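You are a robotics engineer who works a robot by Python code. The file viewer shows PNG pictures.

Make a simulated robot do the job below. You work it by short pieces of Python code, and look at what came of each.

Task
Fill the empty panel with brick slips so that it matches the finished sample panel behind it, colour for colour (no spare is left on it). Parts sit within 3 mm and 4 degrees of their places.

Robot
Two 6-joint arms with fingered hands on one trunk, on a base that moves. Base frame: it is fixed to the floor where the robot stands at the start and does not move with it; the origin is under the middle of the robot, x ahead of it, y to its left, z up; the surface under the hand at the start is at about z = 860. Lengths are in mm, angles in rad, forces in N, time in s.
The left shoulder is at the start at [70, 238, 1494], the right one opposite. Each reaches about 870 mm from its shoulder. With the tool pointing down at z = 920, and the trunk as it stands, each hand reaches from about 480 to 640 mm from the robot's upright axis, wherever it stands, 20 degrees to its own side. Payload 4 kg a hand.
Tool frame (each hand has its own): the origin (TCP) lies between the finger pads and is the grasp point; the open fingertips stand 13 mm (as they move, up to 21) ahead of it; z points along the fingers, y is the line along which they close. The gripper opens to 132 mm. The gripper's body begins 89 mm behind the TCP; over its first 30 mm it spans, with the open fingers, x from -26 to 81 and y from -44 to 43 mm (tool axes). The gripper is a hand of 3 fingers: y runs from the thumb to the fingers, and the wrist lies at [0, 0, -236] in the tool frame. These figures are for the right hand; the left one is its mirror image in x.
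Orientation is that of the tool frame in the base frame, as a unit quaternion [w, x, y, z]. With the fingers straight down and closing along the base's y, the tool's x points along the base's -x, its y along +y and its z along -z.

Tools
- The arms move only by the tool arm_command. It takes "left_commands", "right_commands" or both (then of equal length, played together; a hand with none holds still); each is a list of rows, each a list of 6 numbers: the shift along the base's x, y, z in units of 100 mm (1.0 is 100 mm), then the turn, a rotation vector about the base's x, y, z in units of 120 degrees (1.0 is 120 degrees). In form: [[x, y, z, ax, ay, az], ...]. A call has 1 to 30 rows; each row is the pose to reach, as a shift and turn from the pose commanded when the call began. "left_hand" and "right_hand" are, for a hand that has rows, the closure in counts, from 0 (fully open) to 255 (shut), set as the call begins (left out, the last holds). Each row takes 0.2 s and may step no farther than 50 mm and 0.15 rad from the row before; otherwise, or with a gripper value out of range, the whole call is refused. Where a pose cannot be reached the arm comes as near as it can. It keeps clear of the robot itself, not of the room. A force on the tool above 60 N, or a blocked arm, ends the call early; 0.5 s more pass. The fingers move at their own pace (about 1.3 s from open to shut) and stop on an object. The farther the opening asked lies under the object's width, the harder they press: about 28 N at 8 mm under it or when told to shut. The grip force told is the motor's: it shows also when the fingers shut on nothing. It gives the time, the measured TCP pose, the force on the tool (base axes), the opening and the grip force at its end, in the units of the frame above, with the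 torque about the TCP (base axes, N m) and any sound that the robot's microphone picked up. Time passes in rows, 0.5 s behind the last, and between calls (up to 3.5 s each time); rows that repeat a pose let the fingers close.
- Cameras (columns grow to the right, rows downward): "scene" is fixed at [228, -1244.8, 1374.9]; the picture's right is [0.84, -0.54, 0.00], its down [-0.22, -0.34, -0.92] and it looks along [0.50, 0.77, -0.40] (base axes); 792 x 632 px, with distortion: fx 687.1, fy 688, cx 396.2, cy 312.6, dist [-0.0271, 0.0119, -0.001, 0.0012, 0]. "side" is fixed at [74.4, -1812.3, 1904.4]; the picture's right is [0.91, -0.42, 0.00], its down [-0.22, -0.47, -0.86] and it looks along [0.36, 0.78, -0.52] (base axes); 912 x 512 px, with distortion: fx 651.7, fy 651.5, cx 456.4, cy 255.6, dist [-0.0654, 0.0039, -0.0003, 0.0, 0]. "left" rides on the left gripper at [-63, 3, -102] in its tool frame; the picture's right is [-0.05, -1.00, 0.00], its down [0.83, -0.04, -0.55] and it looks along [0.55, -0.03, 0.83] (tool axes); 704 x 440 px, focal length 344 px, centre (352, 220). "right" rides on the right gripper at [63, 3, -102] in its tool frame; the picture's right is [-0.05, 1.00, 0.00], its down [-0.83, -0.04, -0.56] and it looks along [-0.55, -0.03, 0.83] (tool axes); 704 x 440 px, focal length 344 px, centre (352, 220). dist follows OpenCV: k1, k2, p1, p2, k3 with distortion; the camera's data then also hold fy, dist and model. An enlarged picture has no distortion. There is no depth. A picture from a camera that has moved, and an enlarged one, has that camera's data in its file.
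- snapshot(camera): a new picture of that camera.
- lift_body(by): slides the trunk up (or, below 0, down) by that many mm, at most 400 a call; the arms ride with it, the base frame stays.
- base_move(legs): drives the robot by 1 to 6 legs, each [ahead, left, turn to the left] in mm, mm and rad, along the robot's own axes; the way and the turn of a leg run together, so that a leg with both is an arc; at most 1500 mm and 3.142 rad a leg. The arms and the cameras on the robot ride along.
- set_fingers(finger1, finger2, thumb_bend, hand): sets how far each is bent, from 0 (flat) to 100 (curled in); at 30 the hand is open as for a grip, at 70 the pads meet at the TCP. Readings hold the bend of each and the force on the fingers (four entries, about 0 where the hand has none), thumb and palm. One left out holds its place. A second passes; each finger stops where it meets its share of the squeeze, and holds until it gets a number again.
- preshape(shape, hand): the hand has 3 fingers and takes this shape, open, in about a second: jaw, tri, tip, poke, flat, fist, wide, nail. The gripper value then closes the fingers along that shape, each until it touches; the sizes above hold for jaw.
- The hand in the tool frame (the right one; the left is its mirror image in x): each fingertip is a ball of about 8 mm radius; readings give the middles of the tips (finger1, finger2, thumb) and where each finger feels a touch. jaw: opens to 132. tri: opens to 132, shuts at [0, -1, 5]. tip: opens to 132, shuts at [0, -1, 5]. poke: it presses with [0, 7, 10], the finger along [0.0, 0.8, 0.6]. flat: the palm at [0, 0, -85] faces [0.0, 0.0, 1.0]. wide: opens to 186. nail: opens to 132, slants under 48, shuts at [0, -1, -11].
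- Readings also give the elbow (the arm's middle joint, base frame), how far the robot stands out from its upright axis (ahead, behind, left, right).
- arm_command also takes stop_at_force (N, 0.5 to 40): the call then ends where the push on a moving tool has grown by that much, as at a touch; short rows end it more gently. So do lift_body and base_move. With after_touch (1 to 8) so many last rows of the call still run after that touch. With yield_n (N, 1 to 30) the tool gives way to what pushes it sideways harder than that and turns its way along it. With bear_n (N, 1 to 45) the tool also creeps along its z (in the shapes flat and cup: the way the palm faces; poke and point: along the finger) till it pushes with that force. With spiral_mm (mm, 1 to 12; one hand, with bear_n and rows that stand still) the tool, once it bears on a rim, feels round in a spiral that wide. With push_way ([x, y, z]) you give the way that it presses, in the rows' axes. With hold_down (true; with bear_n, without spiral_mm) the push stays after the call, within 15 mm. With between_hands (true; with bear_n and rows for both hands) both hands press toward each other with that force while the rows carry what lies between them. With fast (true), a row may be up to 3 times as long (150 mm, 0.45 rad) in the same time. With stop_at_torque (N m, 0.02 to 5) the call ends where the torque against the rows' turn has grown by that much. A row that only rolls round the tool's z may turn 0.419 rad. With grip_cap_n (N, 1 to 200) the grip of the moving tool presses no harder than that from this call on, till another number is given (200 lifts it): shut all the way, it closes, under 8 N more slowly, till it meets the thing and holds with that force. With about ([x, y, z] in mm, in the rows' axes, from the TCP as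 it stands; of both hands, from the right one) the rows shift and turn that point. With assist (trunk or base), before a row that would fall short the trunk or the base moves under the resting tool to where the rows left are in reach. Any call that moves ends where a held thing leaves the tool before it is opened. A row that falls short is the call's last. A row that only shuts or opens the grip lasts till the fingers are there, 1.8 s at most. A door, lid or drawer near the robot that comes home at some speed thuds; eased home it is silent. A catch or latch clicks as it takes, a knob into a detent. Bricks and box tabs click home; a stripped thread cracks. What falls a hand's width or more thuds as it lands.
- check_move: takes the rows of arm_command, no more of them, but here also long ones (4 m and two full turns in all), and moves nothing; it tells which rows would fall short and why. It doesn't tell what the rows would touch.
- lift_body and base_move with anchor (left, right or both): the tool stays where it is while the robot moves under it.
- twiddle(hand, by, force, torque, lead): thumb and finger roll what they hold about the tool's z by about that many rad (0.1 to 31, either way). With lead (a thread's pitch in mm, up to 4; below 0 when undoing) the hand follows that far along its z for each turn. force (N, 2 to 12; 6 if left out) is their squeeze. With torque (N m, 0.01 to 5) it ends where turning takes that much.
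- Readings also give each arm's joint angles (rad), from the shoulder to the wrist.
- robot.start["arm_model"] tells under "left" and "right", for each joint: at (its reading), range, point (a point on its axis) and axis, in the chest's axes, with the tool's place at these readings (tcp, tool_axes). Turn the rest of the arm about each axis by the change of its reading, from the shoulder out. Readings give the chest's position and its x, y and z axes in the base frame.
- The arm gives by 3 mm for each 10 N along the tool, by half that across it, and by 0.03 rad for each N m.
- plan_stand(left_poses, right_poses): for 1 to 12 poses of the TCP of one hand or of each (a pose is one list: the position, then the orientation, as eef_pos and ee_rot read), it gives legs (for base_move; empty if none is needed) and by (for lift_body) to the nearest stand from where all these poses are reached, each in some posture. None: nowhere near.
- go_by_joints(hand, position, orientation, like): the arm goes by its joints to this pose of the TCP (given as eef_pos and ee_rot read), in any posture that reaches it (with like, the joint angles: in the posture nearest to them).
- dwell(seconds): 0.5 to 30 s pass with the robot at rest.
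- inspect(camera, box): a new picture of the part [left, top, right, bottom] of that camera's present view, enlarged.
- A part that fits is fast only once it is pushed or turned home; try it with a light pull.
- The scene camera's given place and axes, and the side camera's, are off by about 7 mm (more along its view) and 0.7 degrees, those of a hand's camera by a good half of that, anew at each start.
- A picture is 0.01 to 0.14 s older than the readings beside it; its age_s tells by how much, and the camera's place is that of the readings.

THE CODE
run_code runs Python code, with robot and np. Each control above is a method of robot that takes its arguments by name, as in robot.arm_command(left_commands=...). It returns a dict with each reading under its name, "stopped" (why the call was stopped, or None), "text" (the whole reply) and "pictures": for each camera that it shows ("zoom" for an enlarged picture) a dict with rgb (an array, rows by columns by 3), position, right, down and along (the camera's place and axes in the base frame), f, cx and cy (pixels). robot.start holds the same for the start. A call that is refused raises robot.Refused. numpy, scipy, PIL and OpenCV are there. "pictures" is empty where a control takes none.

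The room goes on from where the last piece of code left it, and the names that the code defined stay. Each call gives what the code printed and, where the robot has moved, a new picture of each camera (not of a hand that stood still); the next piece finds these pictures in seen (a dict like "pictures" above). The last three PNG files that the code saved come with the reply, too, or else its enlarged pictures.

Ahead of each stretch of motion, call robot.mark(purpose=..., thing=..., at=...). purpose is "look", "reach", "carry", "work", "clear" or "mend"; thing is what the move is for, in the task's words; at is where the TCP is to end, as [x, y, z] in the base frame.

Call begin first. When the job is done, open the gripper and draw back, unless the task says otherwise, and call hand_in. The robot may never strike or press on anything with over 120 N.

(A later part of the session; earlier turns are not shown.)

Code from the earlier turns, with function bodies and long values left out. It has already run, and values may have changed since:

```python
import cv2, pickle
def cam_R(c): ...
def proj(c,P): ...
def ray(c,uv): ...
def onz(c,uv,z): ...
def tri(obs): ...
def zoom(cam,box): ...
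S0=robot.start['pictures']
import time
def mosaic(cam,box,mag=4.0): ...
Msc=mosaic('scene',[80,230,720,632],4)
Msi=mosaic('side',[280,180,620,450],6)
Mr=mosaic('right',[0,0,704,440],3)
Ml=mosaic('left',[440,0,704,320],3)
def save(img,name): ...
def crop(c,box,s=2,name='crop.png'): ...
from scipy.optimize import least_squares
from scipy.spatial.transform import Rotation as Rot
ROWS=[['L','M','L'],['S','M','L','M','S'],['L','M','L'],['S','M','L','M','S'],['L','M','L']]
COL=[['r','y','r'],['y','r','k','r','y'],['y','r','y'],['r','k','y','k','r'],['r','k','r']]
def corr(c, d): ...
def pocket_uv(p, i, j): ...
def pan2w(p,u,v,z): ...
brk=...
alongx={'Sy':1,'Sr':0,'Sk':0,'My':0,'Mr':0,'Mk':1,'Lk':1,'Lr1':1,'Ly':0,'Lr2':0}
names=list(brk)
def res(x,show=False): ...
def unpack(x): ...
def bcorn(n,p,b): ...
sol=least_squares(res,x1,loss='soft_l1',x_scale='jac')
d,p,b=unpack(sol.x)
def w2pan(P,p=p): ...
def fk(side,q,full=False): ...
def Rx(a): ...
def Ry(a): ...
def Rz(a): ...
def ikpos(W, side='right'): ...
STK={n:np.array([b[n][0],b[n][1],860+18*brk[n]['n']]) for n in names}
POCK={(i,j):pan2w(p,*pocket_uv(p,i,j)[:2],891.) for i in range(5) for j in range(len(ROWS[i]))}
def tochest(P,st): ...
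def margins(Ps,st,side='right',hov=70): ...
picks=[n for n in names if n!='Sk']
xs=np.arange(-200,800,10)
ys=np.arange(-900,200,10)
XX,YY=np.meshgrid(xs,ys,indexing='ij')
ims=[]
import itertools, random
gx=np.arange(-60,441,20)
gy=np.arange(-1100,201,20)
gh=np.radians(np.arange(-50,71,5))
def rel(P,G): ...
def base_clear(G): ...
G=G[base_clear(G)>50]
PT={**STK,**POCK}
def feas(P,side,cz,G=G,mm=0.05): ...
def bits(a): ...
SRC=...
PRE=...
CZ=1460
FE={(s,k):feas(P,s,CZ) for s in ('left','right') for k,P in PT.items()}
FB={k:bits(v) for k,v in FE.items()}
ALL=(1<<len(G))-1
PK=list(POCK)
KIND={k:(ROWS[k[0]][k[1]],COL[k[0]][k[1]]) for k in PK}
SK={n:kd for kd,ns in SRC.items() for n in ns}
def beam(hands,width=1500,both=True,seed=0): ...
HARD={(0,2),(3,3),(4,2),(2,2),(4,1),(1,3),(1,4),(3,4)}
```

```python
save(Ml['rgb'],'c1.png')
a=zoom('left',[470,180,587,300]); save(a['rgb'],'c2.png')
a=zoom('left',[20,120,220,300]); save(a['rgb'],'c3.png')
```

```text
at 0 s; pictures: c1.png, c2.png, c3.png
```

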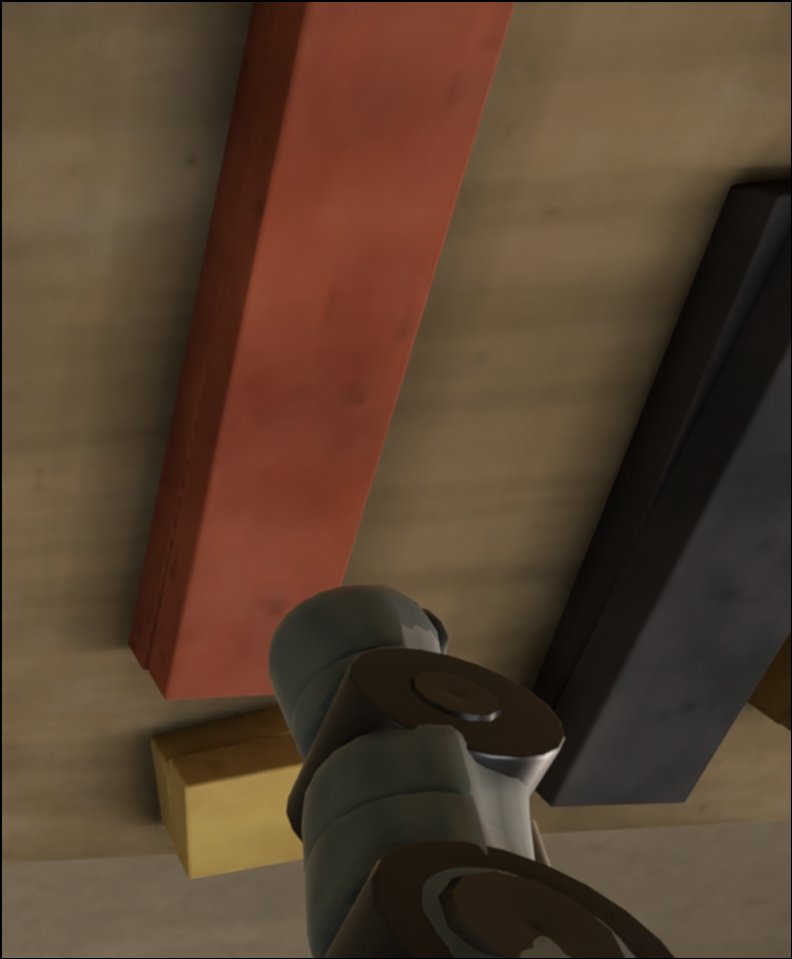

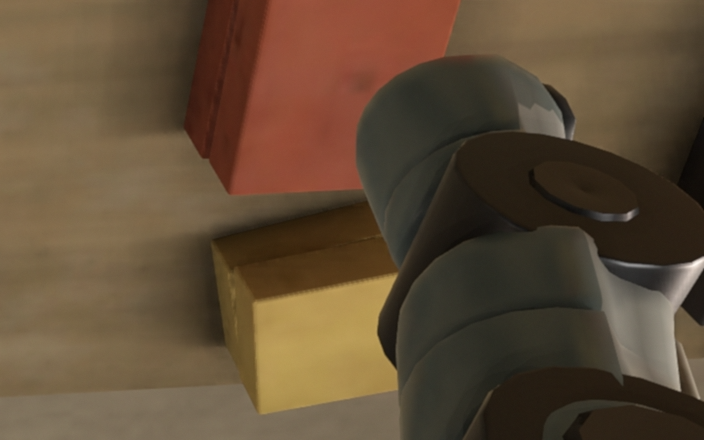

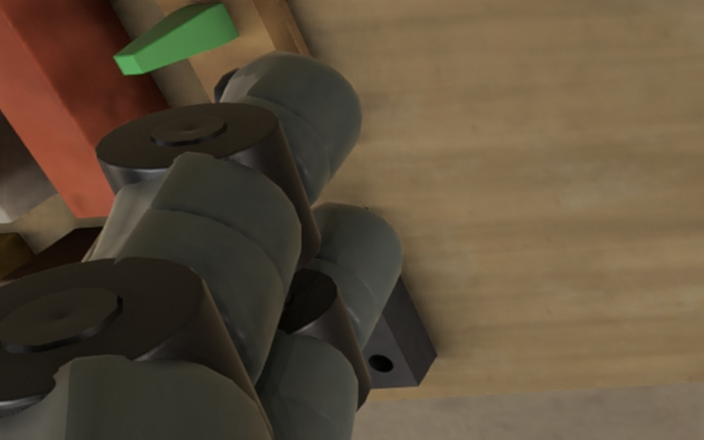

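```python
from scipy.ndimage import map_coordinates, gaussian_filter
def prep(c,sig=1.0):
    if '_g' not in c or c.get('_sig')!=sig:
        im=np.sqrt(c['rgb'].astype(np.float32)+4)*16
        c['_g']=cv2.GaussianBlur(im,(0,0),sig); c['_sig']=sig; c['_valid']=cv2.erode((c['rgb'].sum(2)>0).astype(np.uint8),np.ones((9,9),np.uint8))
    return c['_g']
def search(c,uv,tan,R,pol=None,along=3,thr=1.2,sig=1.0):
    """edge search along normals. pol: +1 brighter along +n, -1 darker, 0 any. returns offset,n,strength"""
    g=prep(c,sig); n=np.c_[-tan[:,1],tan[:,0]]; s=np.arange(-R-1,R+1.01,0.5); a=np.linspace(-along,along,5)
    pts=uv[:,None,None,:]+s[None,:,None,None]*n[:,None,None,:]+a[None,None,:,None]*tan[:,None,None,:]
    pr=np.stack([map_coordinates(g[...,k],[pts[...,1],pts[...,0]],order=1,mode='nearest') for k in range(3)],-1).mean(2)
    dv=(pr[:,2:]-pr[:,:-2]); ss=s[1:-1]
    mag=np.linalg.norm(dv,axis=2)/np.sqrt(3)
    if pol is not None:
        pol=np.broadcast_to(pol,(len(uv),)); mag=np.where(pol[:,None]==0,mag,np.maximum(dv.mean(2)*pol[:,None],0))
    w=mag*(1-0.5*(ss/(R+1))**2); k=np.clip(w.argmax(1),1,len(ss)-2); i=np.arange(len(uv))
    y0,y1,y2=mag[i,k-1],mag[i,k],mag[i,k+1]; den=y0-2*y1+y2
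    off=ss[k]+np.clip(np.where(den<-1e-6,0.5*(y0-y2)/np.minimum(den,-1e-6),0),-1,1)*0.5
    H,W=g.shape[:2]; ins=(uv[:,0]>R+3)&(uv[:,0]<W-R-3)&(uv[:,1]>R+3)&(uv[:,1]<H-R-3)
    ok=ins&(y1>thr)&(y1>=y0)&(y1>=y2)&(np.abs(off)<R)
    ok&=c['_valid'][np.clip(uv[:,1].astype(int),0,H-1),np.clip(uv[:,0].astype(int),0,W-1)]>0
    return off,n,y1,ok
def occluded(o,P,boxes,eps=1.5):
    # boxes: list of (centre,R(cols=axes),half)
    occ=np.zeros(len(P),bool)
    for cen,R,hf in boxes:
        oo=(o-cen)@R; pp=(P-cen)@R; dd=pp-oo; dd=np.where(np.abs(dd)<1e-9,1e-9,dd)
        t1=(-hf-oo)/dd; t2=(hf-oo)/dd; tn=np.minimum(t1,t2).max(1); tf=np.maximum(t1,t2).min(1)
        L=np.linalg.norm(dd,axis=1); occ|=(tn<tf)&(tf>0)&(tn<1-eps/L)
    return occ
# panel edges in panel coords (u,v,z rel floor): kind 0 wall top, 1 wall bottom, 2 chamfer top
def panel_samples(p,step=8,marg=9):
    o=[]
    for (i,j) in PK:
        u,v,l,w=pocket_uv(p,i,j)
        for side,(nu,nv) in enumerate(((1,0),(-1,0),(0,1),(0,-1))):  # outward dir of wall from pocket centre
            ln=w if nu else l; k=max(2,int((ln-2*marg)/step))
            for t in np.linspace(-(ln/2-marg),ln/2-marg,k): o.append((PK.index((i,j)),nu,nv,t))
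    return np.array(o)
def panel_pts(p,S,kind):
    T=np.array([pocket_uv(p,*k) for k in PK])[S[:,0].astype(int)]; nu,nv,t=S[:,1],S[:,2],S[:,3]
    ex=np.where(kind==2,p['cw'],0); z=p['zf']+np.where(kind==0,p['hw'],np.where(kind==1,0,p['hr']))
    u=T[:,0]+nu*(T[:,2]/2+ex)+np.abs(nv)*t; v=T[:,1]+nv*(T[:,3]/2+ex)+np.abs(nu)*t
    P=pan2w(p,u,v,z); N=pan2w(p,nu,nv,0*nu)-[p['x'],p['y'],0]
    return P,N
def panel_obs(c,p,R,boxes=(),kinds=(0,1),mask=None,step=8,minband=4,sig=1.0):
    S=panel_samples(p,step); out=[]; o=np.array(c['position'])
    for kd in kinds:
        kind=np.full(len(S),kd); P,N=panel_pts(p,S,kind); T=np.cross([0,0,1.],N)
        front=((P-o)@np.array(c['along']))>30
        uv=proj(c,P); t=proj(c,P+T)-uv; t/=np.linalg.norm(t,axis=1,keepdims=True); n=np.c_[-t[:,1],t[:,0]]
        P0,_=panel_pts(p,S,kind*0); P1,_=panel_pts(p,S,kind*0+1)
        band=((proj(c,P1)-proj(c,P0))*n).sum(1); facing=((P-o)*N).sum(1)>0
        H,W=c['rgb'].shape[:2]
        vis=front&facing&(np.abs(band)>minband)&(uv[:,0]>0)&(uv[:,0]<W-1)&(uv[:,1]>0)&(uv[:,1]<H-1)
        if len(boxes): vis&=~occluded(o,P,boxes)
        if mask is not None: vis&=~mask[np.clip(uv[:,1],0,H-1).astype(int),np.clip(uv[:,0],0,W-1).astype(int)]
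        pol=-np.sign(band) if kd!=1 else np.sign(band)
        if not vis.any(): continue
        off,n,st,ok=search(c,uv[vis],t[vis],R,pol[vis],thr=1.2 if kd!=2 else 0.3,sig=sig)
        out.append(np.c_[S[vis],kind[vis],uv[vis]+off[:,None]*n,n,st][ok])
    return np.vstack(out) if out else np.zeros((0,10))
def panel_res(c,p,O):
    P,_=panel_pts(p,O[:,:4],O[:,4]); return ((proj(c,P)-O[:,5:7])*O[:,7:9]).sum(1)
p=dict(p); p.update(hw=4.3,hr=8.,cw=2.)
mR=np.zeros(Mr['rgb'].shape[:2],np.uint8); cv2.fillPoly(mR,[np.array([(30,1319),(50,950),(190,700),(320,590),(420,570),(515,640),(490,1100),(540,1319)])],1); mR=mR>0
keys=['x','y','yaw','zf','pL','pM','pV','g','hw']
xs_=np.r_[sol.x[:18],[p[k] for k in keys]]
def up2(x):
    q=dict(p); q.update(zip(keys,x[18:])); return [corr(Msc,x[:6]),corr(Msi,x[6:12]),corr(Mr,x[12:18])],q
for cc in (Msc,Msi,Mr): prep(cc)
for R in (5,3,3):
    Cs,q=up2(xs_); Os=[panel_obs(c,q,R,mask=m) for c,m in zip(Cs,(None,None,mR))]
    def rr(x):
        Cs,q=up2(x); r=[panel_res(c,q,O)/0.7 for c,O in zip(Cs,Os)]
        r.append((x[:18]-sol.x[:18])/np.tile([.7,.7,.7,.001,.001,.001],3)); return np.concatenate(r)
    s2=least_squares(rr,xs_,loss='soft_l1',x_scale='jac'); xs_=s2.x
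    Cs,q=up2(xs_); print([(len(O),round(float(np.median(np.abs(panel_res(c,q,O)))),2)) for c,O in zip(Cs,Os)],{k:round(float(q[k]),3) for k in keys})
print(xs_[:18]-sol.x[:18])
for c,O in zip(Cs,Os):
    e=panel_res(c,q,O); print([(kd,nu,nv,round(float(np.median(e[m])),2)) for kd in (0,1) for nu,nv in ((1,0),(-1,0),(0,1),(0,-1)) for m in [(O[:,4]==kd)&(O[:,1]==nu)&(O[:,2]==nv)] if m.any()])
```

```text
[(563, 0.05), (663, 0.09), (250, 0.05)] {'x': 629.532, 'y': -642.634, 'yaw': 0.135, 'zf': 871.954, 'pL': 225.022, 'pM': 112.503, 'pV': 62.298, 'g': 9.464, 'hw': 4.888}
[(695, 0.05), (683, 0.08), (265, 0.04)] {'x': 629.422, 'y': -642.654, 'yaw': 0.135, 'zf': 871.991, 'pL': 225.035, 'pM': 112.489, 'pV': 62.284, 'g': 9.486, 'hw': 4.892}
[(693, 0.05), (683, 0.08), (265, 0.04)] {'x': 629.441, 'y': -642.649, 'yaw': 0.135, 'zf': 871.99, 'pL': 225.032, 'pM': 112.487, 'pV': 62.285, 'g': 9.493, 'hw': 4.892}
[-0.17 -0.11 -1.29  0.    0.   -0.    1.32  0.17  1.11 -0.    0.   -0.   -0.6  -0.06  0.02 -0.    0.   -0.  ]
[(0, -1, 0, -0.04), (0, 0, 1, -0.0), (1, -1, 0, 0.03), (1, 0, 1, 0.02)]
[(0, -1, 0, 0.02), (0, 0, 1, 0.03), (1, -1, 0, -0.02), (1, 0, 1, -0.04)]
[(0, 1, 0, -0.04), (0, 0, 1, 0.03), (1, 1, 0, 0.0), (1, 0, 1, -0.02)]
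at 0 s; pictures: none, as the robot has not moved
```

```python
p=q; MSC,MSI,MR=Cs; dSC,dSI,dR=xs_[:6].copy(),xs_[6:12].copy(),xs_[12:18].copy()
x=np.array([8.5,2.])
for R in (3,2.5,2.5):
    q=dict(p,hr=x[0],cw=x[1]); Os=[panel_obs(c,q,R,kinds=(2,),mask=m) for c,m in zip(Cs,(None,None,mR))]
    s3=least_squares(lambda x: np.concatenate([panel_res(c,dict(p,hr=x[0],cw=x[1]),O) for c,O in zip(Cs,Os)]),x,loss='soft_l1',f_scale=0.3); x=s3.x
    print(x,[len(O) for O in Os],np.median(np.abs(s3.fun)))
def draw_panel(c,p,im,kinds=(0,1,2),col=((0,255,0),(255,0,0),(0,0,255))):
    for k in PK:
        u,v,l,w=pocket_uv(p,*k)
        for kd in kinds:
            e=p['cw'] if kd==2 else 0; z=p['zf']+[p['hw'],0,p['hr']][kd]
            P=pan2w(p,u+np.array([-1,1,1,-1])*(l/2+e),v+np.array([-1,-1,1,1])*(w/2+e),np.full(4,z))
            if (((P-c['position'])@np.array(c['along']))<20).any(): continue
            cv2.polylines(im,[np.round(proj(c,P)*16).astype(np.int32)],True,col[kd],1,cv2.LINE_AA,4)
    return im
q=dict(p,hr=x[0],cw=x[1])
a=corr(zoom('scene',[590,480,706,570]),dSC); save(draw_panel(a,q,a['rgb'].copy(),(2,)),'c1.png')
a=corr(zoom('right',[200,150,317,223]),dR); save(draw_panel(a,q,a['rgb'].copy(),(2,)),'c2.png')
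```

```text
[7.94 2.01] [277, 282, 107] 0.09211027777204472
[7.93 2.02] [332, 316, 127] 0.07797584479480998
[7.92 2.02] [334, 318, 129] 0.07811946062190345
at 0 s; pictures: c1.png, c2.png
```

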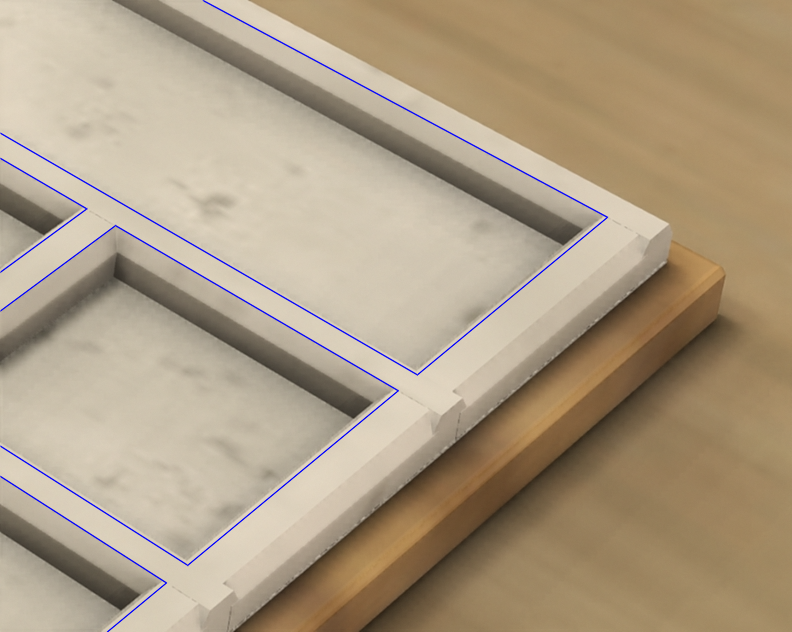

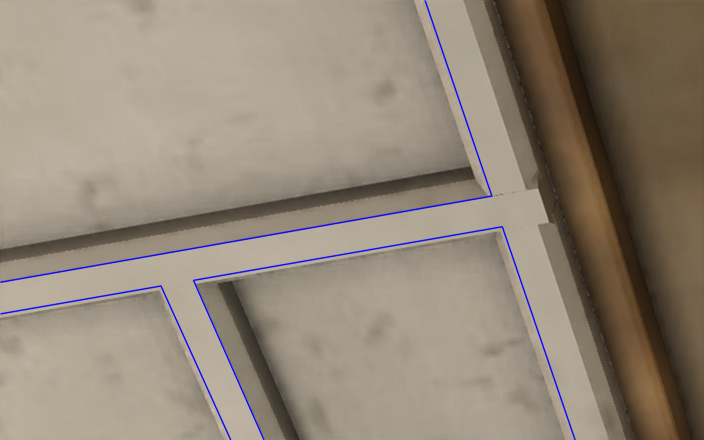

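```python
p.update(hr=8.0,cw=2.0)
DIM={'L':212.5,'M':100.,'S':43.75}; BW=49.8; BT=18.; RB=0.8
# brick frame: x along the length (row direction), y across (49.8), z up; origin = centre of top face
def brick_samples(t,step=5,marg=3.5,vert=True,bottom=False):
    hx,hy=DIM[t]/2,BW/2; o=[]
    for n1,n2,ax,ln in [((1,0,0),(0,0,1),1,hy),((-1,0,0),(0,0,1),1,hy),((0,1,0),(0,0,1),0,hx),((0,-1,0),(0,0,1),0,hx)]+([((sx,0,0),(0,sy,0),2,BT/2) for sx in(1,-1) for sy in (1,-1)] if vert else [])+([((1,0,0),(0,0,-1),1,hy),((-1,0,0),(0,0,-1),1,hy),((0,1,0),(0,0,-1),0,hx),((0,-1,0),(0,0,-1),0,hx)] if bottom else []):
        st=step if ax==0 else step*0.5
        for s in np.linspace(-(ln-marg),ln-marg,max(3,int(2*(ln-marg)/st))): o.append([*n1,*n2,ax,s])
    return np.array(o,float)
def brick_pts(S,T,R,dims,o,rb=None):
    rb=RB if rb is None else rb
    n1,n2=S[:,:3],S[:,3:6]; A=np.eye(3)[S[:,6].astype(int)]; hf=np.array(dims)/2
    Q=(n1+n2)*(hf-rb)+A*S[:,7:8]-[0,0,hf[2]]
    V=(o-T)@R-Q; f1=(V*n1).sum(1)>0; f2=(V*n2).sum(1)>0
    m=np.cross(A,V); m/=np.linalg.norm(m,axis=1,keepdims=True); m*=np.sign((m*(n1+n2)).sum(1))[:,None]
    m=np.where((f1&f2)[:,None],(n1+n2)/np.sqrt(2),m)
    return (Q+rb*m)@R.T+T, A@R.T, f1|f2, f1^f2
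def bbox(T,R,t,sh=0.): return (T-R[:,2]*BT/2,R,np.array([DIM[t]/2,BW/2,BT/2])-sh)
def brick_obs(c,t,T,R,Rp,boxes=(),mask=None,sig=1.0,thr=1.0,**kw):
    S=brick_samples(t,**kw); o=np.array(c['position']); P,A,vis,sil=brick_pts(S,T,R,(DIM[t],BW,BT),o)
    vis=vis&(((P-o)@np.array(c['along']))>20); uv=proj(c,P); tt=proj(c,P+A)-uv; ln=np.linalg.norm(tt,axis=1); tt/=ln[:,None]
    H,W=c['rgb'].shape[:2]; vis&=(uv[:,0]>0)&(uv[:,0]<W-1)&(uv[:,1]>0)&(uv[:,1]<H-1)&(ln>0.35*c['f']/np.linalg.norm(P-o,axis=1))
    if len(boxes): vis&=~occluded(o,P,boxes)
    if mask is not None: vis&=~mask[np.clip(uv[:,1],0,H-1).astype(int),np.clip(uv[:,0],0,W-1).astype(int)]
    if not vis.any(): return np.zeros((0,14))
    off,n,st,ok=search(c,uv[vis],tt[vis],Rp,thr=thr,sig=sig)
    return np.c_[S[vis],uv[vis]+off[:,None]*n,n,st,sil[vis]][ok]
def brick_res(c,O,T,R,dims,rb=None):
    if len(O)==0: return np.zeros(0)
    P=brick_pts(O[:,:8],T,R,dims,np.array(c['position']),rb)[0]; return ((proj(c,P)-O[:,8:10])*O[:,10:12]).sum(1)
TOP={}
for n in names:
    TOP[n]=np.array([b[n][0]-0.5,b[n][1],860+18*brk[n]['n']-0.3,b[n][2]+(0 if alongx[n] else np.pi/2)])
TOP['Sy'][3]=b['Sy'][2]+np.pi/2; TOP['Sr'][3]=b['Sr'][2]; TOP['Sk'][3]=b['Sk'][2]
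def stack_boxes(ex=None):
    return [(np.array([*TOP[n][:2],(860+TOP[n][2])/2]),Rz(TOP[n][3]),np.array([DIM[brk[n]['t']]/2+2,BW/2+2,(TOP[n][2]-860)/2+1])) for n in TOP if n!=ex and TOP[n][2]>865]
mR2=np.zeros(Mr['rgb'].shape[:2],np.uint8); cv2.fillPoly(mR2,[np.array([(1540,1319),(1620,1040),(1560,640),(1610,450),(1740,420),(1940,530),(1940,680),(2111,740),(2111,1319)])],1); mR2=(mR2>0)|mR
mSI=np.zeros(Msi['rgb'].shape[:2],bool); mSI[250:455,325:415]=True; mSI[250:450,1235:1400]=True
mSC=np.zeros(Msc['rgb'].shape[:2],bool); mSC[150:400,1365:1500]=True
for n in names:
    t=brk[n]['t']; x=np.r_[TOP[n],DIM[t],BW]
    for Rp in (5,3,3):
        Os=[brick_obs(c,t,x[:3],Rz(x[3]),Rp,stack_boxes(n),m) for c,m in zip(Cs,(mSC,mSI,mR2))]
        f=lambda x: np.concatenate([brick_res(c,O,x[:3],Rz(x[3]),(x[4],x[5],BT))*np.where(O[:,13]>0,1,0.5) for c,O in zip(Cs,Os)])
        s3=least_squares(f,x,loss='cauchy',f_scale=0.4,x_scale='jac'); x=s3.x
    print(n,x[:3],np.degrees(x[3]).round(2),x[4:],[len(O) for O in Os],np.median(np.abs(s3.fun)).round(2)); TOP[n]=x[:4].copy()
```

```text
Sy [ 479.46 -301.73  896.52] 86.89 [43.95 50.  ] [53, 50, 50] 0.22
Sr [ 606.12 -296.11  896.26] 14.76 [44.49 50.19] [56, 56, 50] 0.17
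Sk [ 816.29 -447.89  878.04] 6.46 [44.3  49.83] [53, 52, 55] 0.13
My [ 418.36 -110.21  896.18] 108.45 [100.65  50.42] [71, 73, 59] 0.17
Mr [ 709.03 -199.53  914.08] 92.37 [100.78  50.24] [72, 73, 67] 0.17
Mk [831.67  20.3  913.41] 20.95 [100.7  50.3] [73, 70, 0] 0.14
Lk [ 532.53 -208.91  896.12] 5.76 [212.89  50.35] [102, 116, 102] 0.14
Lr1 [573.46 -47.82 896.08] 7.01 [212.95  51.25] [107, 85, 26] 0.13
Ly [ 803.93 -160.19  914.09] 101.37 [213.75  51.16] [111, 108, 66] 0.14
Lr2 [ 907.04 -145.57  895.95] 97.2 [213.41  50.74] [85, 83, 71] 0.12
at 0 s; pictures: none, as the robot has not moved
```

```python
DIM={'L':213.,'M':100.5,'S':44.25}; BW=50.3
STK={n:TOP[n][:3].copy() for n in names}
POCK={k:pan2w(p,*pocket_uv(p,*k)[:2],p['zf']+18) for k in PK}; PT={**{n:STK[n] for n in picks},**POCK}
gx=np.arange(-20,461,15); gy=np.arange(-1150,1,15); gh=np.radians(np.arange(-50,31,5))
G=np.array(np.meshgrid(gx,gy,gh,indexing='ij')).reshape(3,-1).T.astype(float)
def stand_ok(G):
    c,s=np.cos(G[:,2]),np.sin(G[:,2]); rh=w2pan(np.c_[G[:,0]+c*416+s*306,G[:,1]+s*416-c*306])
    return (base_clear(G)>60)&(rh[:,1]<190)
G=G[stand_ok(G)]; print(len(G)); ALL=(1<<len(G))-1
def feas2(P,cz,G,ztop=970):
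    q=rel(P,G); ok=q[:,0]>230
    for z in (884 if P[2]>889.5 and P[2]<890.5 else 884,ztop):
        for dx,dy in ((10,0),(-10,0),(0,10),(0,-10)):
            k=ikpos(np.c_[q[:,0]-3+dx,q[:,1]+dy,np.full(len(G),z+236-cz)],'left'); ok&=(k['m']>0.02)&(k['r']<630)
    return ok
def fmt(seq): return ' '.join(f"{'| ' if i and s[2]!=seq[i-1][2] else ''}{s[1]}".replace(', ','') for i,s in enumerate(seq))
def route(seq,FE):
    groups={}
    for hd,k,g in seq: groups.setdefault(g,[]).append(k)
    sets=[np.flatnonzero(np.all([FE['left',k] for k in ks],0)) for g,ks in sorted(groups.items())]
    sets=[s if len(s)<400 else s[np.random.RandomState(0).choice(len(s),400,replace=False)] for s in sets]
    prev=np.zeros((1,3)); cost=np.zeros(1); back=[]
    for s in sets:
        D=np.linalg.norm(G[s][:,None,:2]-prev[None,:,:2],axis=2)+400*np.abs(G[s][:,None,2]-prev[None,:,2])+cost[None]
        back.append(D.argmin(1)); cost=D.min(1); prev=G[s]
    i=cost.argmin(); tot=cost[i]; out=[]
    for s,bk in zip(sets[::-1],back[::-1]): out.append(G[s[i]]); i=bk[i]
    return tot,out[::-1]
RES={}
for cz in (1494,1455):
    FE={('left',k):feas2(P,cz,G) for k,P in PT.items()}; FB={k:bits(v) for k,v in FE.items()}
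    cand=[]
    for seed in range(5):
        o=beam(('left',),width=1500,both=False,seed=seed)
        for s in o[:6]:
            tot,st=route(s[5],FE); cand.append((tot+300*(s[0]+1),s[0]+1,tot,s[5],st))
    cand.sort(key=lambda c:c[0]); RES[cz]=cand
    for c in cand[:3]: print(cz,c[1],round(c[2]),fmt(c[3]),'\n    ',[(int(s[0]),int(s[1]),round(np.degrees(s[2]))) for s in c[4]])
```

```text
28246
1494 9 3017 Lk (12) My (01) | Lr1 (00) Lr1 | (02) Sy (14) Sy (10) | Ly (32) Mr (21) Ly (20) Sr (30) Ly | (22) Mr (13) | Mk (41) Lr2 (40) Mk (31) Lr2 | (42) Sr (34) | Mk | (33) Mr (11) 
     [(-5, -655, -15), (115, -625, -15), (55, -850, -15), (175, -535, -30), (115, -610, -35), (280, -475, -30), (190, -850, -15), (340, -535, -20), (205, -640, -25)]
1494 9 3017 Lk (12) My (01) | Lr1 (00) Lr1 | (02) Sy (14) Sy (10) | Ly (32) Mr (21) Ly (20) Sr (30) Ly | (22) Mr (13) | Mk (41) Lr2 (40) Mk (31) Lr2 | (42) Sr (34) | Mk | (33) Mr (11) 
     [(-5, -655, -15), (115, -625, -15), (55, -850, -15), (175, -535, -30), (115, -610, -35), (280, -475, -30), (190, -850, -15), (340, -535, -20), (205, -640, -25)]
1494 9 3023 Lk (12) My (01) | Lr1 (00) Lr1 | (02) Sy (14) Sy (10) | Ly (32) Mr (21) Ly (20) Sr (30) Ly | (22) Mr (13) Mr (11) | Mk (41) Lr2 (40) Mk (31) Lr2 | (42) Sr (34) | Mk | (33) 
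     [(-5, -655, -15), (115, -625, -15), (55, -850, -15), (175, -535, -30), (115, -610, -35), (280, -475, -30), (190, -850, -15), (280, -475, -25), (280, -475, -45)]
1455 9 3078 Lk (12) My (01) | Lr1 (00) Lr1 | (02) Sy (14) Sy (10) | Ly (32) Mr (21) Ly (20) Sr (30) Ly | (22) Mr (13) | Mk (41) Lr2 (40) Mk (31) Lr2 | (42) Sr (34) | Mk | (33) Mr (11) 
     [(-20, -670, -10), (100, -640, -10), (40, -865, -10), (145, -520, -30), (85, -640, -30), (235, -460, -30), (145, -865, -15), (355, -580, -15), (190, -700, -20)]
1455 9 3078 Lk (12) My (01) | Lr1 (00) Lr1 | (02) Sy (14) Sy (10) | Ly (32) Mr (21) Ly (20) Sr (30) Ly | (22) Mr (13) | Mk (41) Lr2 (40) Mk (31) Lr2 | (42) Sr (34) | Mk | (33) Mr (11) 
     [(-20, -670, -10), (100, -640, -10), (40, -865, -10), (145, -520, -30), (85, -640, -30), (235, -460, -30), (145, -865, -15), (355, -580, -15), (190, -700, -20)]
1455 9 3078 Lk (12) My (01) | Lr1 (00) Lr1 | (02) Sy (14) Sy (10) | Ly (32) Mr (21) Ly (20) Ly | (22) Mr (13) | Sr (30) Mk (41) Lr2 (40) Mk (31) Lr2 | (42) Sr (34) | Mk | (33) Mr (11) 
     [(-20, -670, -10), (100, -640, -10), (40, -865, -10), (145, -520, -30), (85, -640, -30), (235, -460, -30), (145, -865, -15), (355, -580, -15), (190, -700, -20)]
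at 0 s; pictures: none, as the robot has not moved
```

```python
from scipy.ndimage import distance_transform_edt
wx=np.arange(0,800,4.); wy=np.arange(-100,900,4.); WX,WY=np.meshgrid(wx,wy,indexing='ij')
def wsmap(zs,cz=1494.6):
    ok=WX>200
    for z in zs:
        k=ikpos(np.c_[WX.ravel()-3,WY.ravel(),np.full(WX.size,z+236-cz)],'left'); ok=ok&((k['m']>0.0)&(k['r']<632)).reshape(WX.shape)
    return (distance_transform_edt(ok)-distance_transform_edt(~ok))*4
WS=wsmap((890,965))
def wsm(P,G,WS=WS):
    q=rel(P,np.atleast_2d(G)); return map_coordinates(WS,[(q[:,0]-wx[0])/4,(q[:,1]-wy[0])/4],order=1,mode='constant',cval=-200)
def best_stands(ks,prev,nxt=None,want=22,n=4):
    m=np.min([wsm(PT[k],G) for k in ks],0)
    tr=np.linalg.norm(G[:,:2]-prev[:2],axis=1)+400*np.abs(G[:,2]-prev[2])
    if nxt is not None: tr=tr+np.linalg.norm(G[:,:2]-nxt[:2],axis=1)+400*np.abs(G[:,2]-nxt[2])
    sc=np.minimum(m,want)*25-tr; I=np.argsort(-sc)[:n]
    for i in I: print((int(G[i,0]),int(G[i,1]),round(np.degrees(G[i,2]))),'margin',m[i].round(0),'travel',tr[i].round(0),'clear',base_clear(G[i:i+1]).round(0),[int(wsm(PT[k],G[i])[0]) for k in ks])
    return G[I[0]]
groups=[['Sy',(1,0),'Lk',(1,2),'My',(0,1)],['Lr1',(0,0)],[(0,2),'Sy',(1,4)],['Ly',(3,2),'Mr',(2,1),(2,0),'Sr',(3,0)],[(2,2),'Mr',(1,3),(1,1)],['Mk',(4,1),'Lr2',(4,0),(3,1)],[(4,2),'Sr',(3,4)],['Mk'],[(3,3)]]
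st=[np.zeros(3)]+list(RES[1494][0][4])+[None]
for i,g in enumerate(groups):
    print(i+1,g); st[i+1]=best_stands(g,st[i],st[i+2],n=2)
```

```text
1 ['Sy', (1, 0), 'Lk', (1, 2), 'My', (0, 1)]
(-5, -655, -15) margin 24.0 travel 883.0 clear [432.] [129, 100, 41, 23, 30, 51]
(25, -685, -10) margin 23.0 travel 898.0 clear [413.] [132, 109, 40, 41, 48, 22]
2 ['Lr1', (0, 0)]
(100, -610, -15) margin 22.0 travel 358.0 clear [322.] [21, 64]
(130, -625, -15) margin 31.0 travel 375.0 clear [294.] [30, 61]
3 [(0, 2), 'Sy', (1, 4)]
(55, -865, -15) margin 27.0 travel 715.0 clear [401.] [56, 35, 27]
(25, -865, -20) margin 22.0 travel 733.0 clear [424.] [105, 27, 22]
4 ['Ly', (3, 2), 'Mr', (2, 1), (2, 0), 'Sr', (3, 0)]
(190, -550, -30) margin 22.0 travel 578.0 clear [204.] [26, 85, 22, 29, 117, 29, 121]
(175, -520, -30) margin 25.0 travel 613.0 clear [215.] [24, 71, 50, 25, 107, 61, 149]
5 [(2, 2), 'Mr', (1, 3), (1, 1)]
(130, -610, -35) margin 22.0 travel 356.0 clear [265.] [29, 22, 24, 67]
(130, -625, -35) margin 22.0 travel 378.0 clear [267.] [40, 21, 29, 58]
6 ['Mk', (4, 1), 'Lr2', (4, 0), (3, 1)]
(265, -445, -30) margin 26.0 travel 765.0 clear [115.] [26, 28, 32, 96, 43]
(280, -460, -30) margin 21.0 travel 752.0 clear [102.] [28, 20, 42, 93, 40]
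7 [(4, 2), 'Sr', (3, 4)]
(190, -820, -15) margin 21.0 travel 844.0 clear [261.] [21, 22, 21]
(190, -835, -15) margin 23.0 travel 872.0 clear [263.] [25, 22, 30]
8 ['Mk']
(340, -520, -15) margin 23.0 travel 586.0 clear [72.] [22]
(340, -520, -20) margin 28.0 travel 586.0 clear [65.] [28]
9 [(3, 3)]
(250, -580, -35) margin 22.0 travel 248.0 clear [142.] [22]
(265, -520, -40) margin 24.0 travel 250.0 clear [112.] [23]
at 0 s; pictures: none, as the robot has not moved
```

```python
LAST=dict(robot.start)
def keep(r):
    LAST.update({k:v for k,v in r.items() if k!='pictures'}); return r
def brief(r):
    R=qR(r['left_ee_rot'])
    print('t',r['t'],'stop',r['stopped'],'pos',r['left_eef_pos'],'phi',round(np.degrees(phi_of(R)),2),'tilt',np.degrees(R[:2,2]).round(2),'F',r['left_force'],'T',r['left_torque'],'gap',r['left_finger_gap'],'grip',r['left_grasp_force'])
def qR(q): return Rot.from_quat([q[1],q[2],q[3],q[0]]).as_matrix()
def phi_of(R): return np.arctan2(-R[1,0],-R[0,0])
def Rtool(phi): return Rz(phi)@np.diag([-1.,1,-1])
def drive(X,Y,hdeg):
    x,y,h=LAST['robot x, y, heading']; th=np.radians(hdeg)-h; D=Rz(-h)[:2,:2]@np.array([X-x,Y-y])
    V=np.eye(2) if abs(th)<1e-4 else np.array([[np.sin(th),-(1-np.cos(th))],[1-np.cos(th),np.sin(th)]])/th
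    dd=np.linalg.solve(V,D); r=keep(robot.base_move(legs=[[float(dd[0]),float(dd[1]),float(th)]]))
    x,y,h=r['robot x, y, heading']; print('stand',x,y,round(np.degrees(h),2),'stop',r['stopped']); return r
robot.mark(purpose='reach',thing='small yellow brick slip',at=[639,-665,1091])
r=drive(15,-675,-12); print(r['text'])
```

```text
stand 18.4 -698.3 -11.34 stop None
t: 4.4
left_eef_pos: [633.0, -693.5, 1089.7]
left_ee_rot: [-0.001, 0.098, 0.995, 0.001]
left_force: [1.1, 0.1, 0.4]
left_torque: [0.02, -0.03, 0.01]
left_finger_gap: 132.0
left_grasp_force: 0.1
left_shape: jaw
left_bend: [30.0, 30.0, 30.0]
left_finger forces: [0.1, 0.0, 0.1, 0.0, 0.0, 0.0]
left_fingertips: [[-11.7, 74.0, 5.3], [12.2, 74.6, 4.9], [-0.4, -75.0, 3.6]]
left_joint angles: [0.677, -0.236, 0.0, 1.161, -0.192, -1.848, 1.669]
left_elbow: [333.9, -595.0, 1270.1]
right_eef_pos: [366.0, -1084.0, 1064.5]
right_ee_rot: [0.0, 0.097, 0.995, 0.002]
right_force: [0.9, -0.9, 0.8]
right_torque: [0.03, -0.02, -0.03]
right_finger_gap: 131.9
right_grasp_force: 0.1
right_shape: jaw
right_bend: [30.0, 30.0, 30.0]
right_finger forces: [0.1, 0.1, 0.0, 0.0, 0.2, 0.0]
right_fingertips: [[11.6, 74.1, 5.1], [-11.9, 74.1, 5.2], [-0.2, -74.8, 4.5]]
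right_joint angles: [0.056, 0.328, 0.0, 1.983, 0.367, -2.011, -1.428]
right_elbow: [70.5, -1057.1, 1192.5]
trunk travel left (down, up): [-940.0, 0.0]
robot x, y, heading: [18.4, -698.3, -0.198]
stands out: [689.0, 247.0, 301.0, 405.0]
chest position: [22.2, -702.2, 1494.0]
chest axes: [[0.9808, -0.1948, -0.0027], [0.1948, 0.9808, 0.0016], [0.0023, -0.0021, 1.0]]
at 4 s; pictures: scene, right, left, side
```

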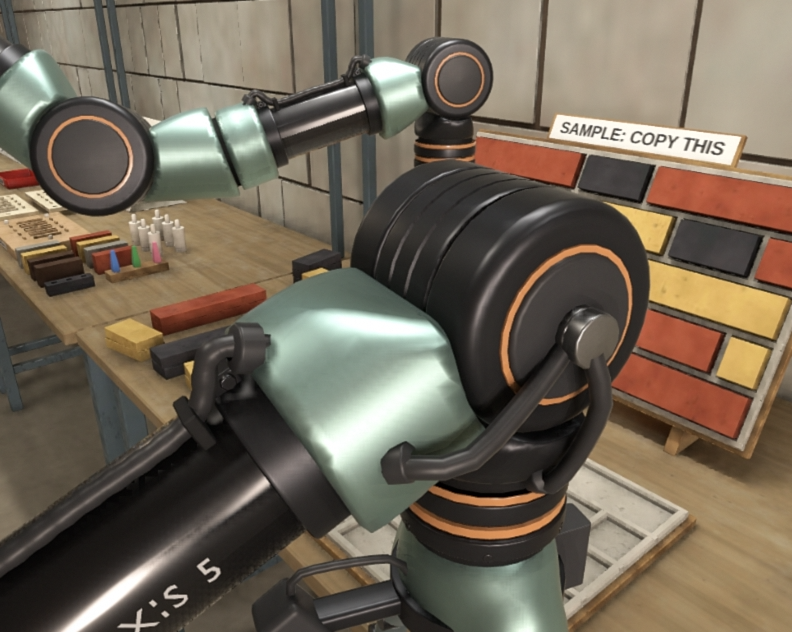

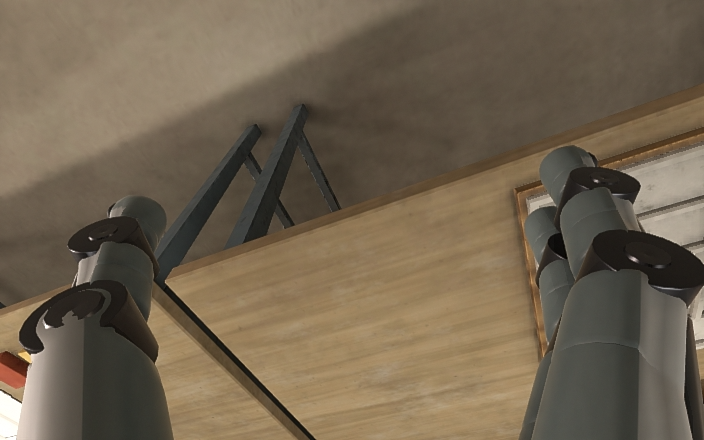

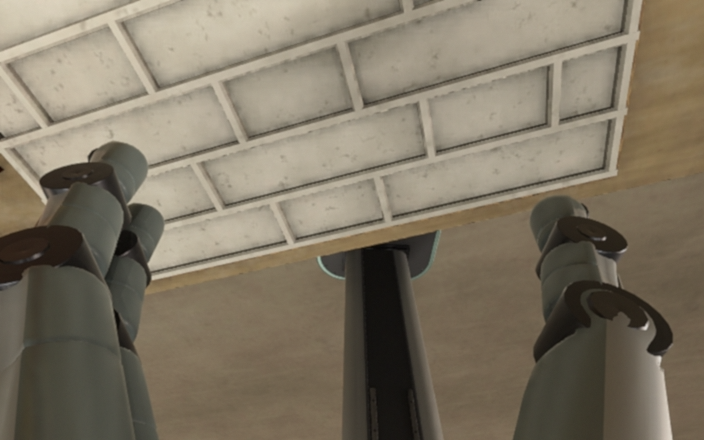

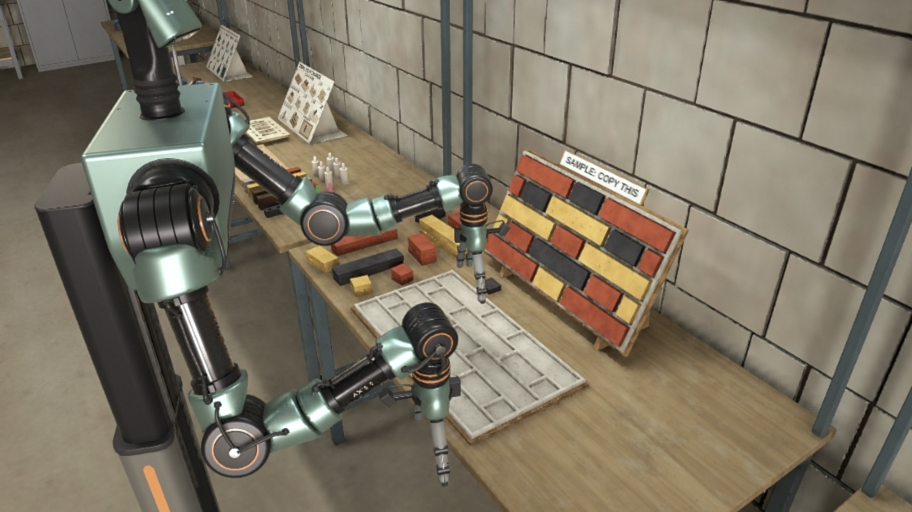

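```python
def mount(c,rd,side='left'):
    R=qR(rd[side+'_ee_rot']); return (np.array(c['position'])-rd[side+'_eef_pos'])@R, cam_R(c)@R
for c,rd,s in ((S0['left'],robot.start,'left'),(seen['left'],LAST,'left'),(S0['right'],robot.start,'right'),(seen['right'],LAST,'right')):
    a,b_=mount(c,rd,s); print(s,a,np.round(b_,4).tolist())
stand=np.array(LAST['robot x, y, heading']); print({str(k):int(wsm(PT[k],stand)[0]) for k in PT})
def hcorr(c,dl):
    R=cam_R(c); c2=dict(c); c2['position']=np.array(c['position'])+dl[:3]@R
    Rc=Rot.from_rotvec(dl[3:6]).as_matrix().T@R; c2['right'],c2['down'],c2['along']=Rc; return c2
M1=mosaic('left',[0,0,704,300],2); prep(M1)
m1=np.zeros(M1['rgb'].shape[:2],np.uint8); cv2.fillPoly(m1,[np.array([(0,700),(0,440),(70,330),(180,270),(300,280),(335,420),(310,700)])],1); m1=m1>0
x=np.zeros(6)
for R in (10,6,4,3,3):
    O=panel_obs(hcorr(M1,x),p,R,mask=m1,kinds=(0,) if R>4 else (0,1),minband=2.5)
    s3=least_squares(lambda x: np.r_[panel_res(hcorr(M1,x),p,O),x[:3]/10,x[3:]/0.02],x,loss='soft_l1',f_scale=0.5,x_scale='jac'); x=s3.x
    print(len(O),x[:3],np.degrees(x[3:]),np.median(np.abs(s3.fun)).round(2))
dL=x.copy(); save(draw_panel(hcorr(M1,dL),p,M1['rgb'].copy(),(0,)),'c1.png')
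```

```text
left [ -63.8     4.6  -100.13] [[-0.0522, -0.9986, 0.0001], [0.832, -0.0436, -0.5531], [0.5524, -0.0288, 0.8331]]
left [ -63.91    3.25 -102.23] [[-0.0527, -0.9986, -0.0009], [0.8313, -0.0434, -0.5541], [0.5533, -0.03, 0.8325]]
right [  61.49    3.53 -101.22] [[-0.0532, 0.9986, -0.0005], [-0.8312, -0.0446, -0.5542], [-0.5535, -0.0291, 0.8324]]
right [  61.      4.61 -101.56] [[-0.0539, 0.9985, -0.0002], [-0.8301, -0.0449, -0.5558], [-0.555, -0.0297, 0.8313]]
{'Sy': 123, 'Sr': 6, 'My': 46, 'Mr': -128, 'Mk': -348, 'Lk': 30, 'Lr1': -104, 'Ly': -231, 'Lr2': -330, '(0, 0)': 162, '(0, 1)': 45, '(0, 2)': -62, '(1, 0)': 104, '(1, 1)': 101, '(1, 2)': 46, '(1, 3)': -60, '(1, 4)': -140, '(2, 0)': 39, '(2, 1)': -12, '(2, 2)': -103, '(3, 0)': -21, '(3, 1)': -24, '(3, 2)': -67, '(3, 3)': -151, '(3, 4)': -205, '(4, 0)': -85, '(4, 1)': -125, '(4, 2)': -202}
148 [ 3.1  -0.83  1.05] [ 0.22 -0.02 -0.28] 0.06
152 [ 3.29 -1.99  1.31] [ 0.05  0.01 -0.26] 0.09
287 [ 3.17 -0.99  1.57] [ 0.23  0.02 -0.28] 0.24
272 [ 2.93 -0.81  1.55] [ 0.25  0.04 -0.28] 0.23
267 [ 3.01 -0.73  1.58] [ 0.27  0.04 -0.29] 0.22
at 4 s; pictures: c1.png
```

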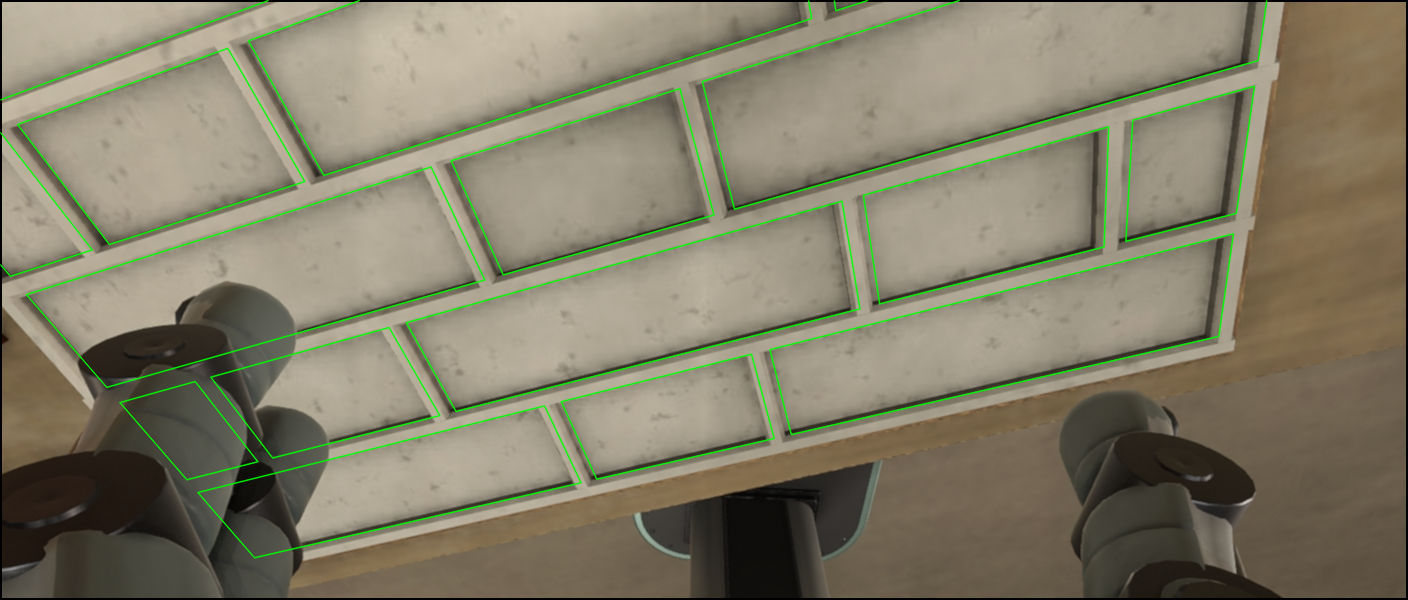

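```python
def coarse_panel(c,p,rng=15,boxes=(),mask=None,stp=0.75):
    S=panel_samples(p,8); o=np.array(c['position']); P0,N=panel_pts(p,S,np.zeros(len(S))); P1,_=panel_pts(p,S,np.ones(len(S))); P2,_=panel_pts(p,S,np.full(len(S),2))
    H,W=c['rgb'].shape[:2]; uv=proj(c,P0); V=P0-o; V/=np.linalg.norm(V,axis=1,keepdims=True)
    vis=((V*N).sum(1)>0.12)&((V@np.array(c['along']))>0.3)&(uv[:,0]>15)&(uv[:,0]<W-15)&(uv[:,1]>15)&(uv[:,1]<H-15)
    if len(boxes): vis&=~occluded(o,P0,boxes)
    if mask is not None: vis&=~mask[np.clip(uv[:,1],0,H-1).astype(int),np.clip(uv[:,0],0,W-1).astype(int)]
    g=prep(c).mean(2); A=(0.6*P0+0.4*P1)[vis]; B=((P0+P2)/2)[vis]; Cc=(P1-2*N)[vis]; N=N[vis]; res=[]
    a=p['yaw']; Vv=np.array([np.cos(a),np.sin(a),0]); U=np.array([np.sin(a),-np.cos(a),0])
    for ax in (U,Vv):
        m=np.abs(N@ax)>0.5; ss=np.arange(-rng,rng+.01,stp); sc=[]
        if m.sum()<3: res.append(0.); continue
        for s in ss:
            f=lambda Q: map_coordinates(g,proj(c,Q[m]+s*ax).T[::-1],order=1,mode='nearest')
            sc.append(np.clip(np.minimum(f(B),f(Cc))-f(A),-20,40).mean())
        res.append(ss[int(np.argmax(sc))])
    return res[0]*U+res[1]*Vv
sh=coarse_panel(M1,p,mask=m1); print(sh)
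x=np.r_[cam_R(M1)@(-sh),0,0,0]
for R in (4,3,3,2):
    O=panel_obs(hcorr(M1,x),p,R,mask=m1,kinds=(0,) if R>3 else (0,1),minband=2.5)
    s3=least_squares(lambda x: np.r_[panel_res(hcorr(M1,x),p,O),x[:3]/20,x[3:]/0.02],x,loss='soft_l1',f_scale=0.5,x_scale='jac'); x=s3.x
    print(len(O),x[:3],x[:3]@cam_R(M1),np.degrees(x[3:]),np.median(np.abs(s3.fun)).round(2))
dL=x.copy(); save(draw_panel(hcorr(M1,dL),p,M1['rgb'].copy(),(0,)),'c1.png')
# the same camera at the start, on the stacks
prep(Ml)
im=Ml['rgb'].copy()
def draw_brick(c,T,R,t,im,col=(0,255,0)):
    hx,hy=DIM[t]/2,BW/2
    for z in (0,):
        Q=np.array([[-hx,-hy,z],[hx,-hy,z],[hx,hy,z],[-hx,hy,z]]); Q=np.vstack([np.linspace(Q[i],Q[(i+1)%4],12) for i in range(4)])@R.T+T
        Q=Q[((Q-c['position'])@np.array(c['along']))>20]
        if len(Q): cv2.polylines(im,[np.round(proj(c,Q)*16).astype(np.int32)],True,col,1,cv2.LINE_AA,4)
    return im
for n in ('Lr1','Lk','My'):
    draw_brick(Ml,TOP[n][:3],Rz(TOP[n][3]),brk[n]['t'],im,(0,128,255)); draw_brick(hcorr(Ml,dL),TOP[n][:3],Rz(TOP[n][3]),brk[n]['t'],im)
save(im,'c2.png')
```

```text
[-2.39  6.49 -0.  ]
137 [ 6.2  -2.53  0.81] [ 0.75 -6.37 -2.09] [ 0.1   0.1  -0.25] 0.06
338 [ 5.9  -1.98  1.13] [ 0.16 -5.99 -2.04] [ 0.21  0.14 -0.26] 0.2
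322 [ 5.88 -1.95  1.12] [ 0.15 -5.96 -2.02] [ 0.21  0.14 -0.26] 0.19
303 [ 5.88 -1.89  1.14] [ 0.09 -5.95 -2.01] [ 0.22  0.14 -0.26] 0.18
at 4 s; pictures: c1.png, c2.png
```

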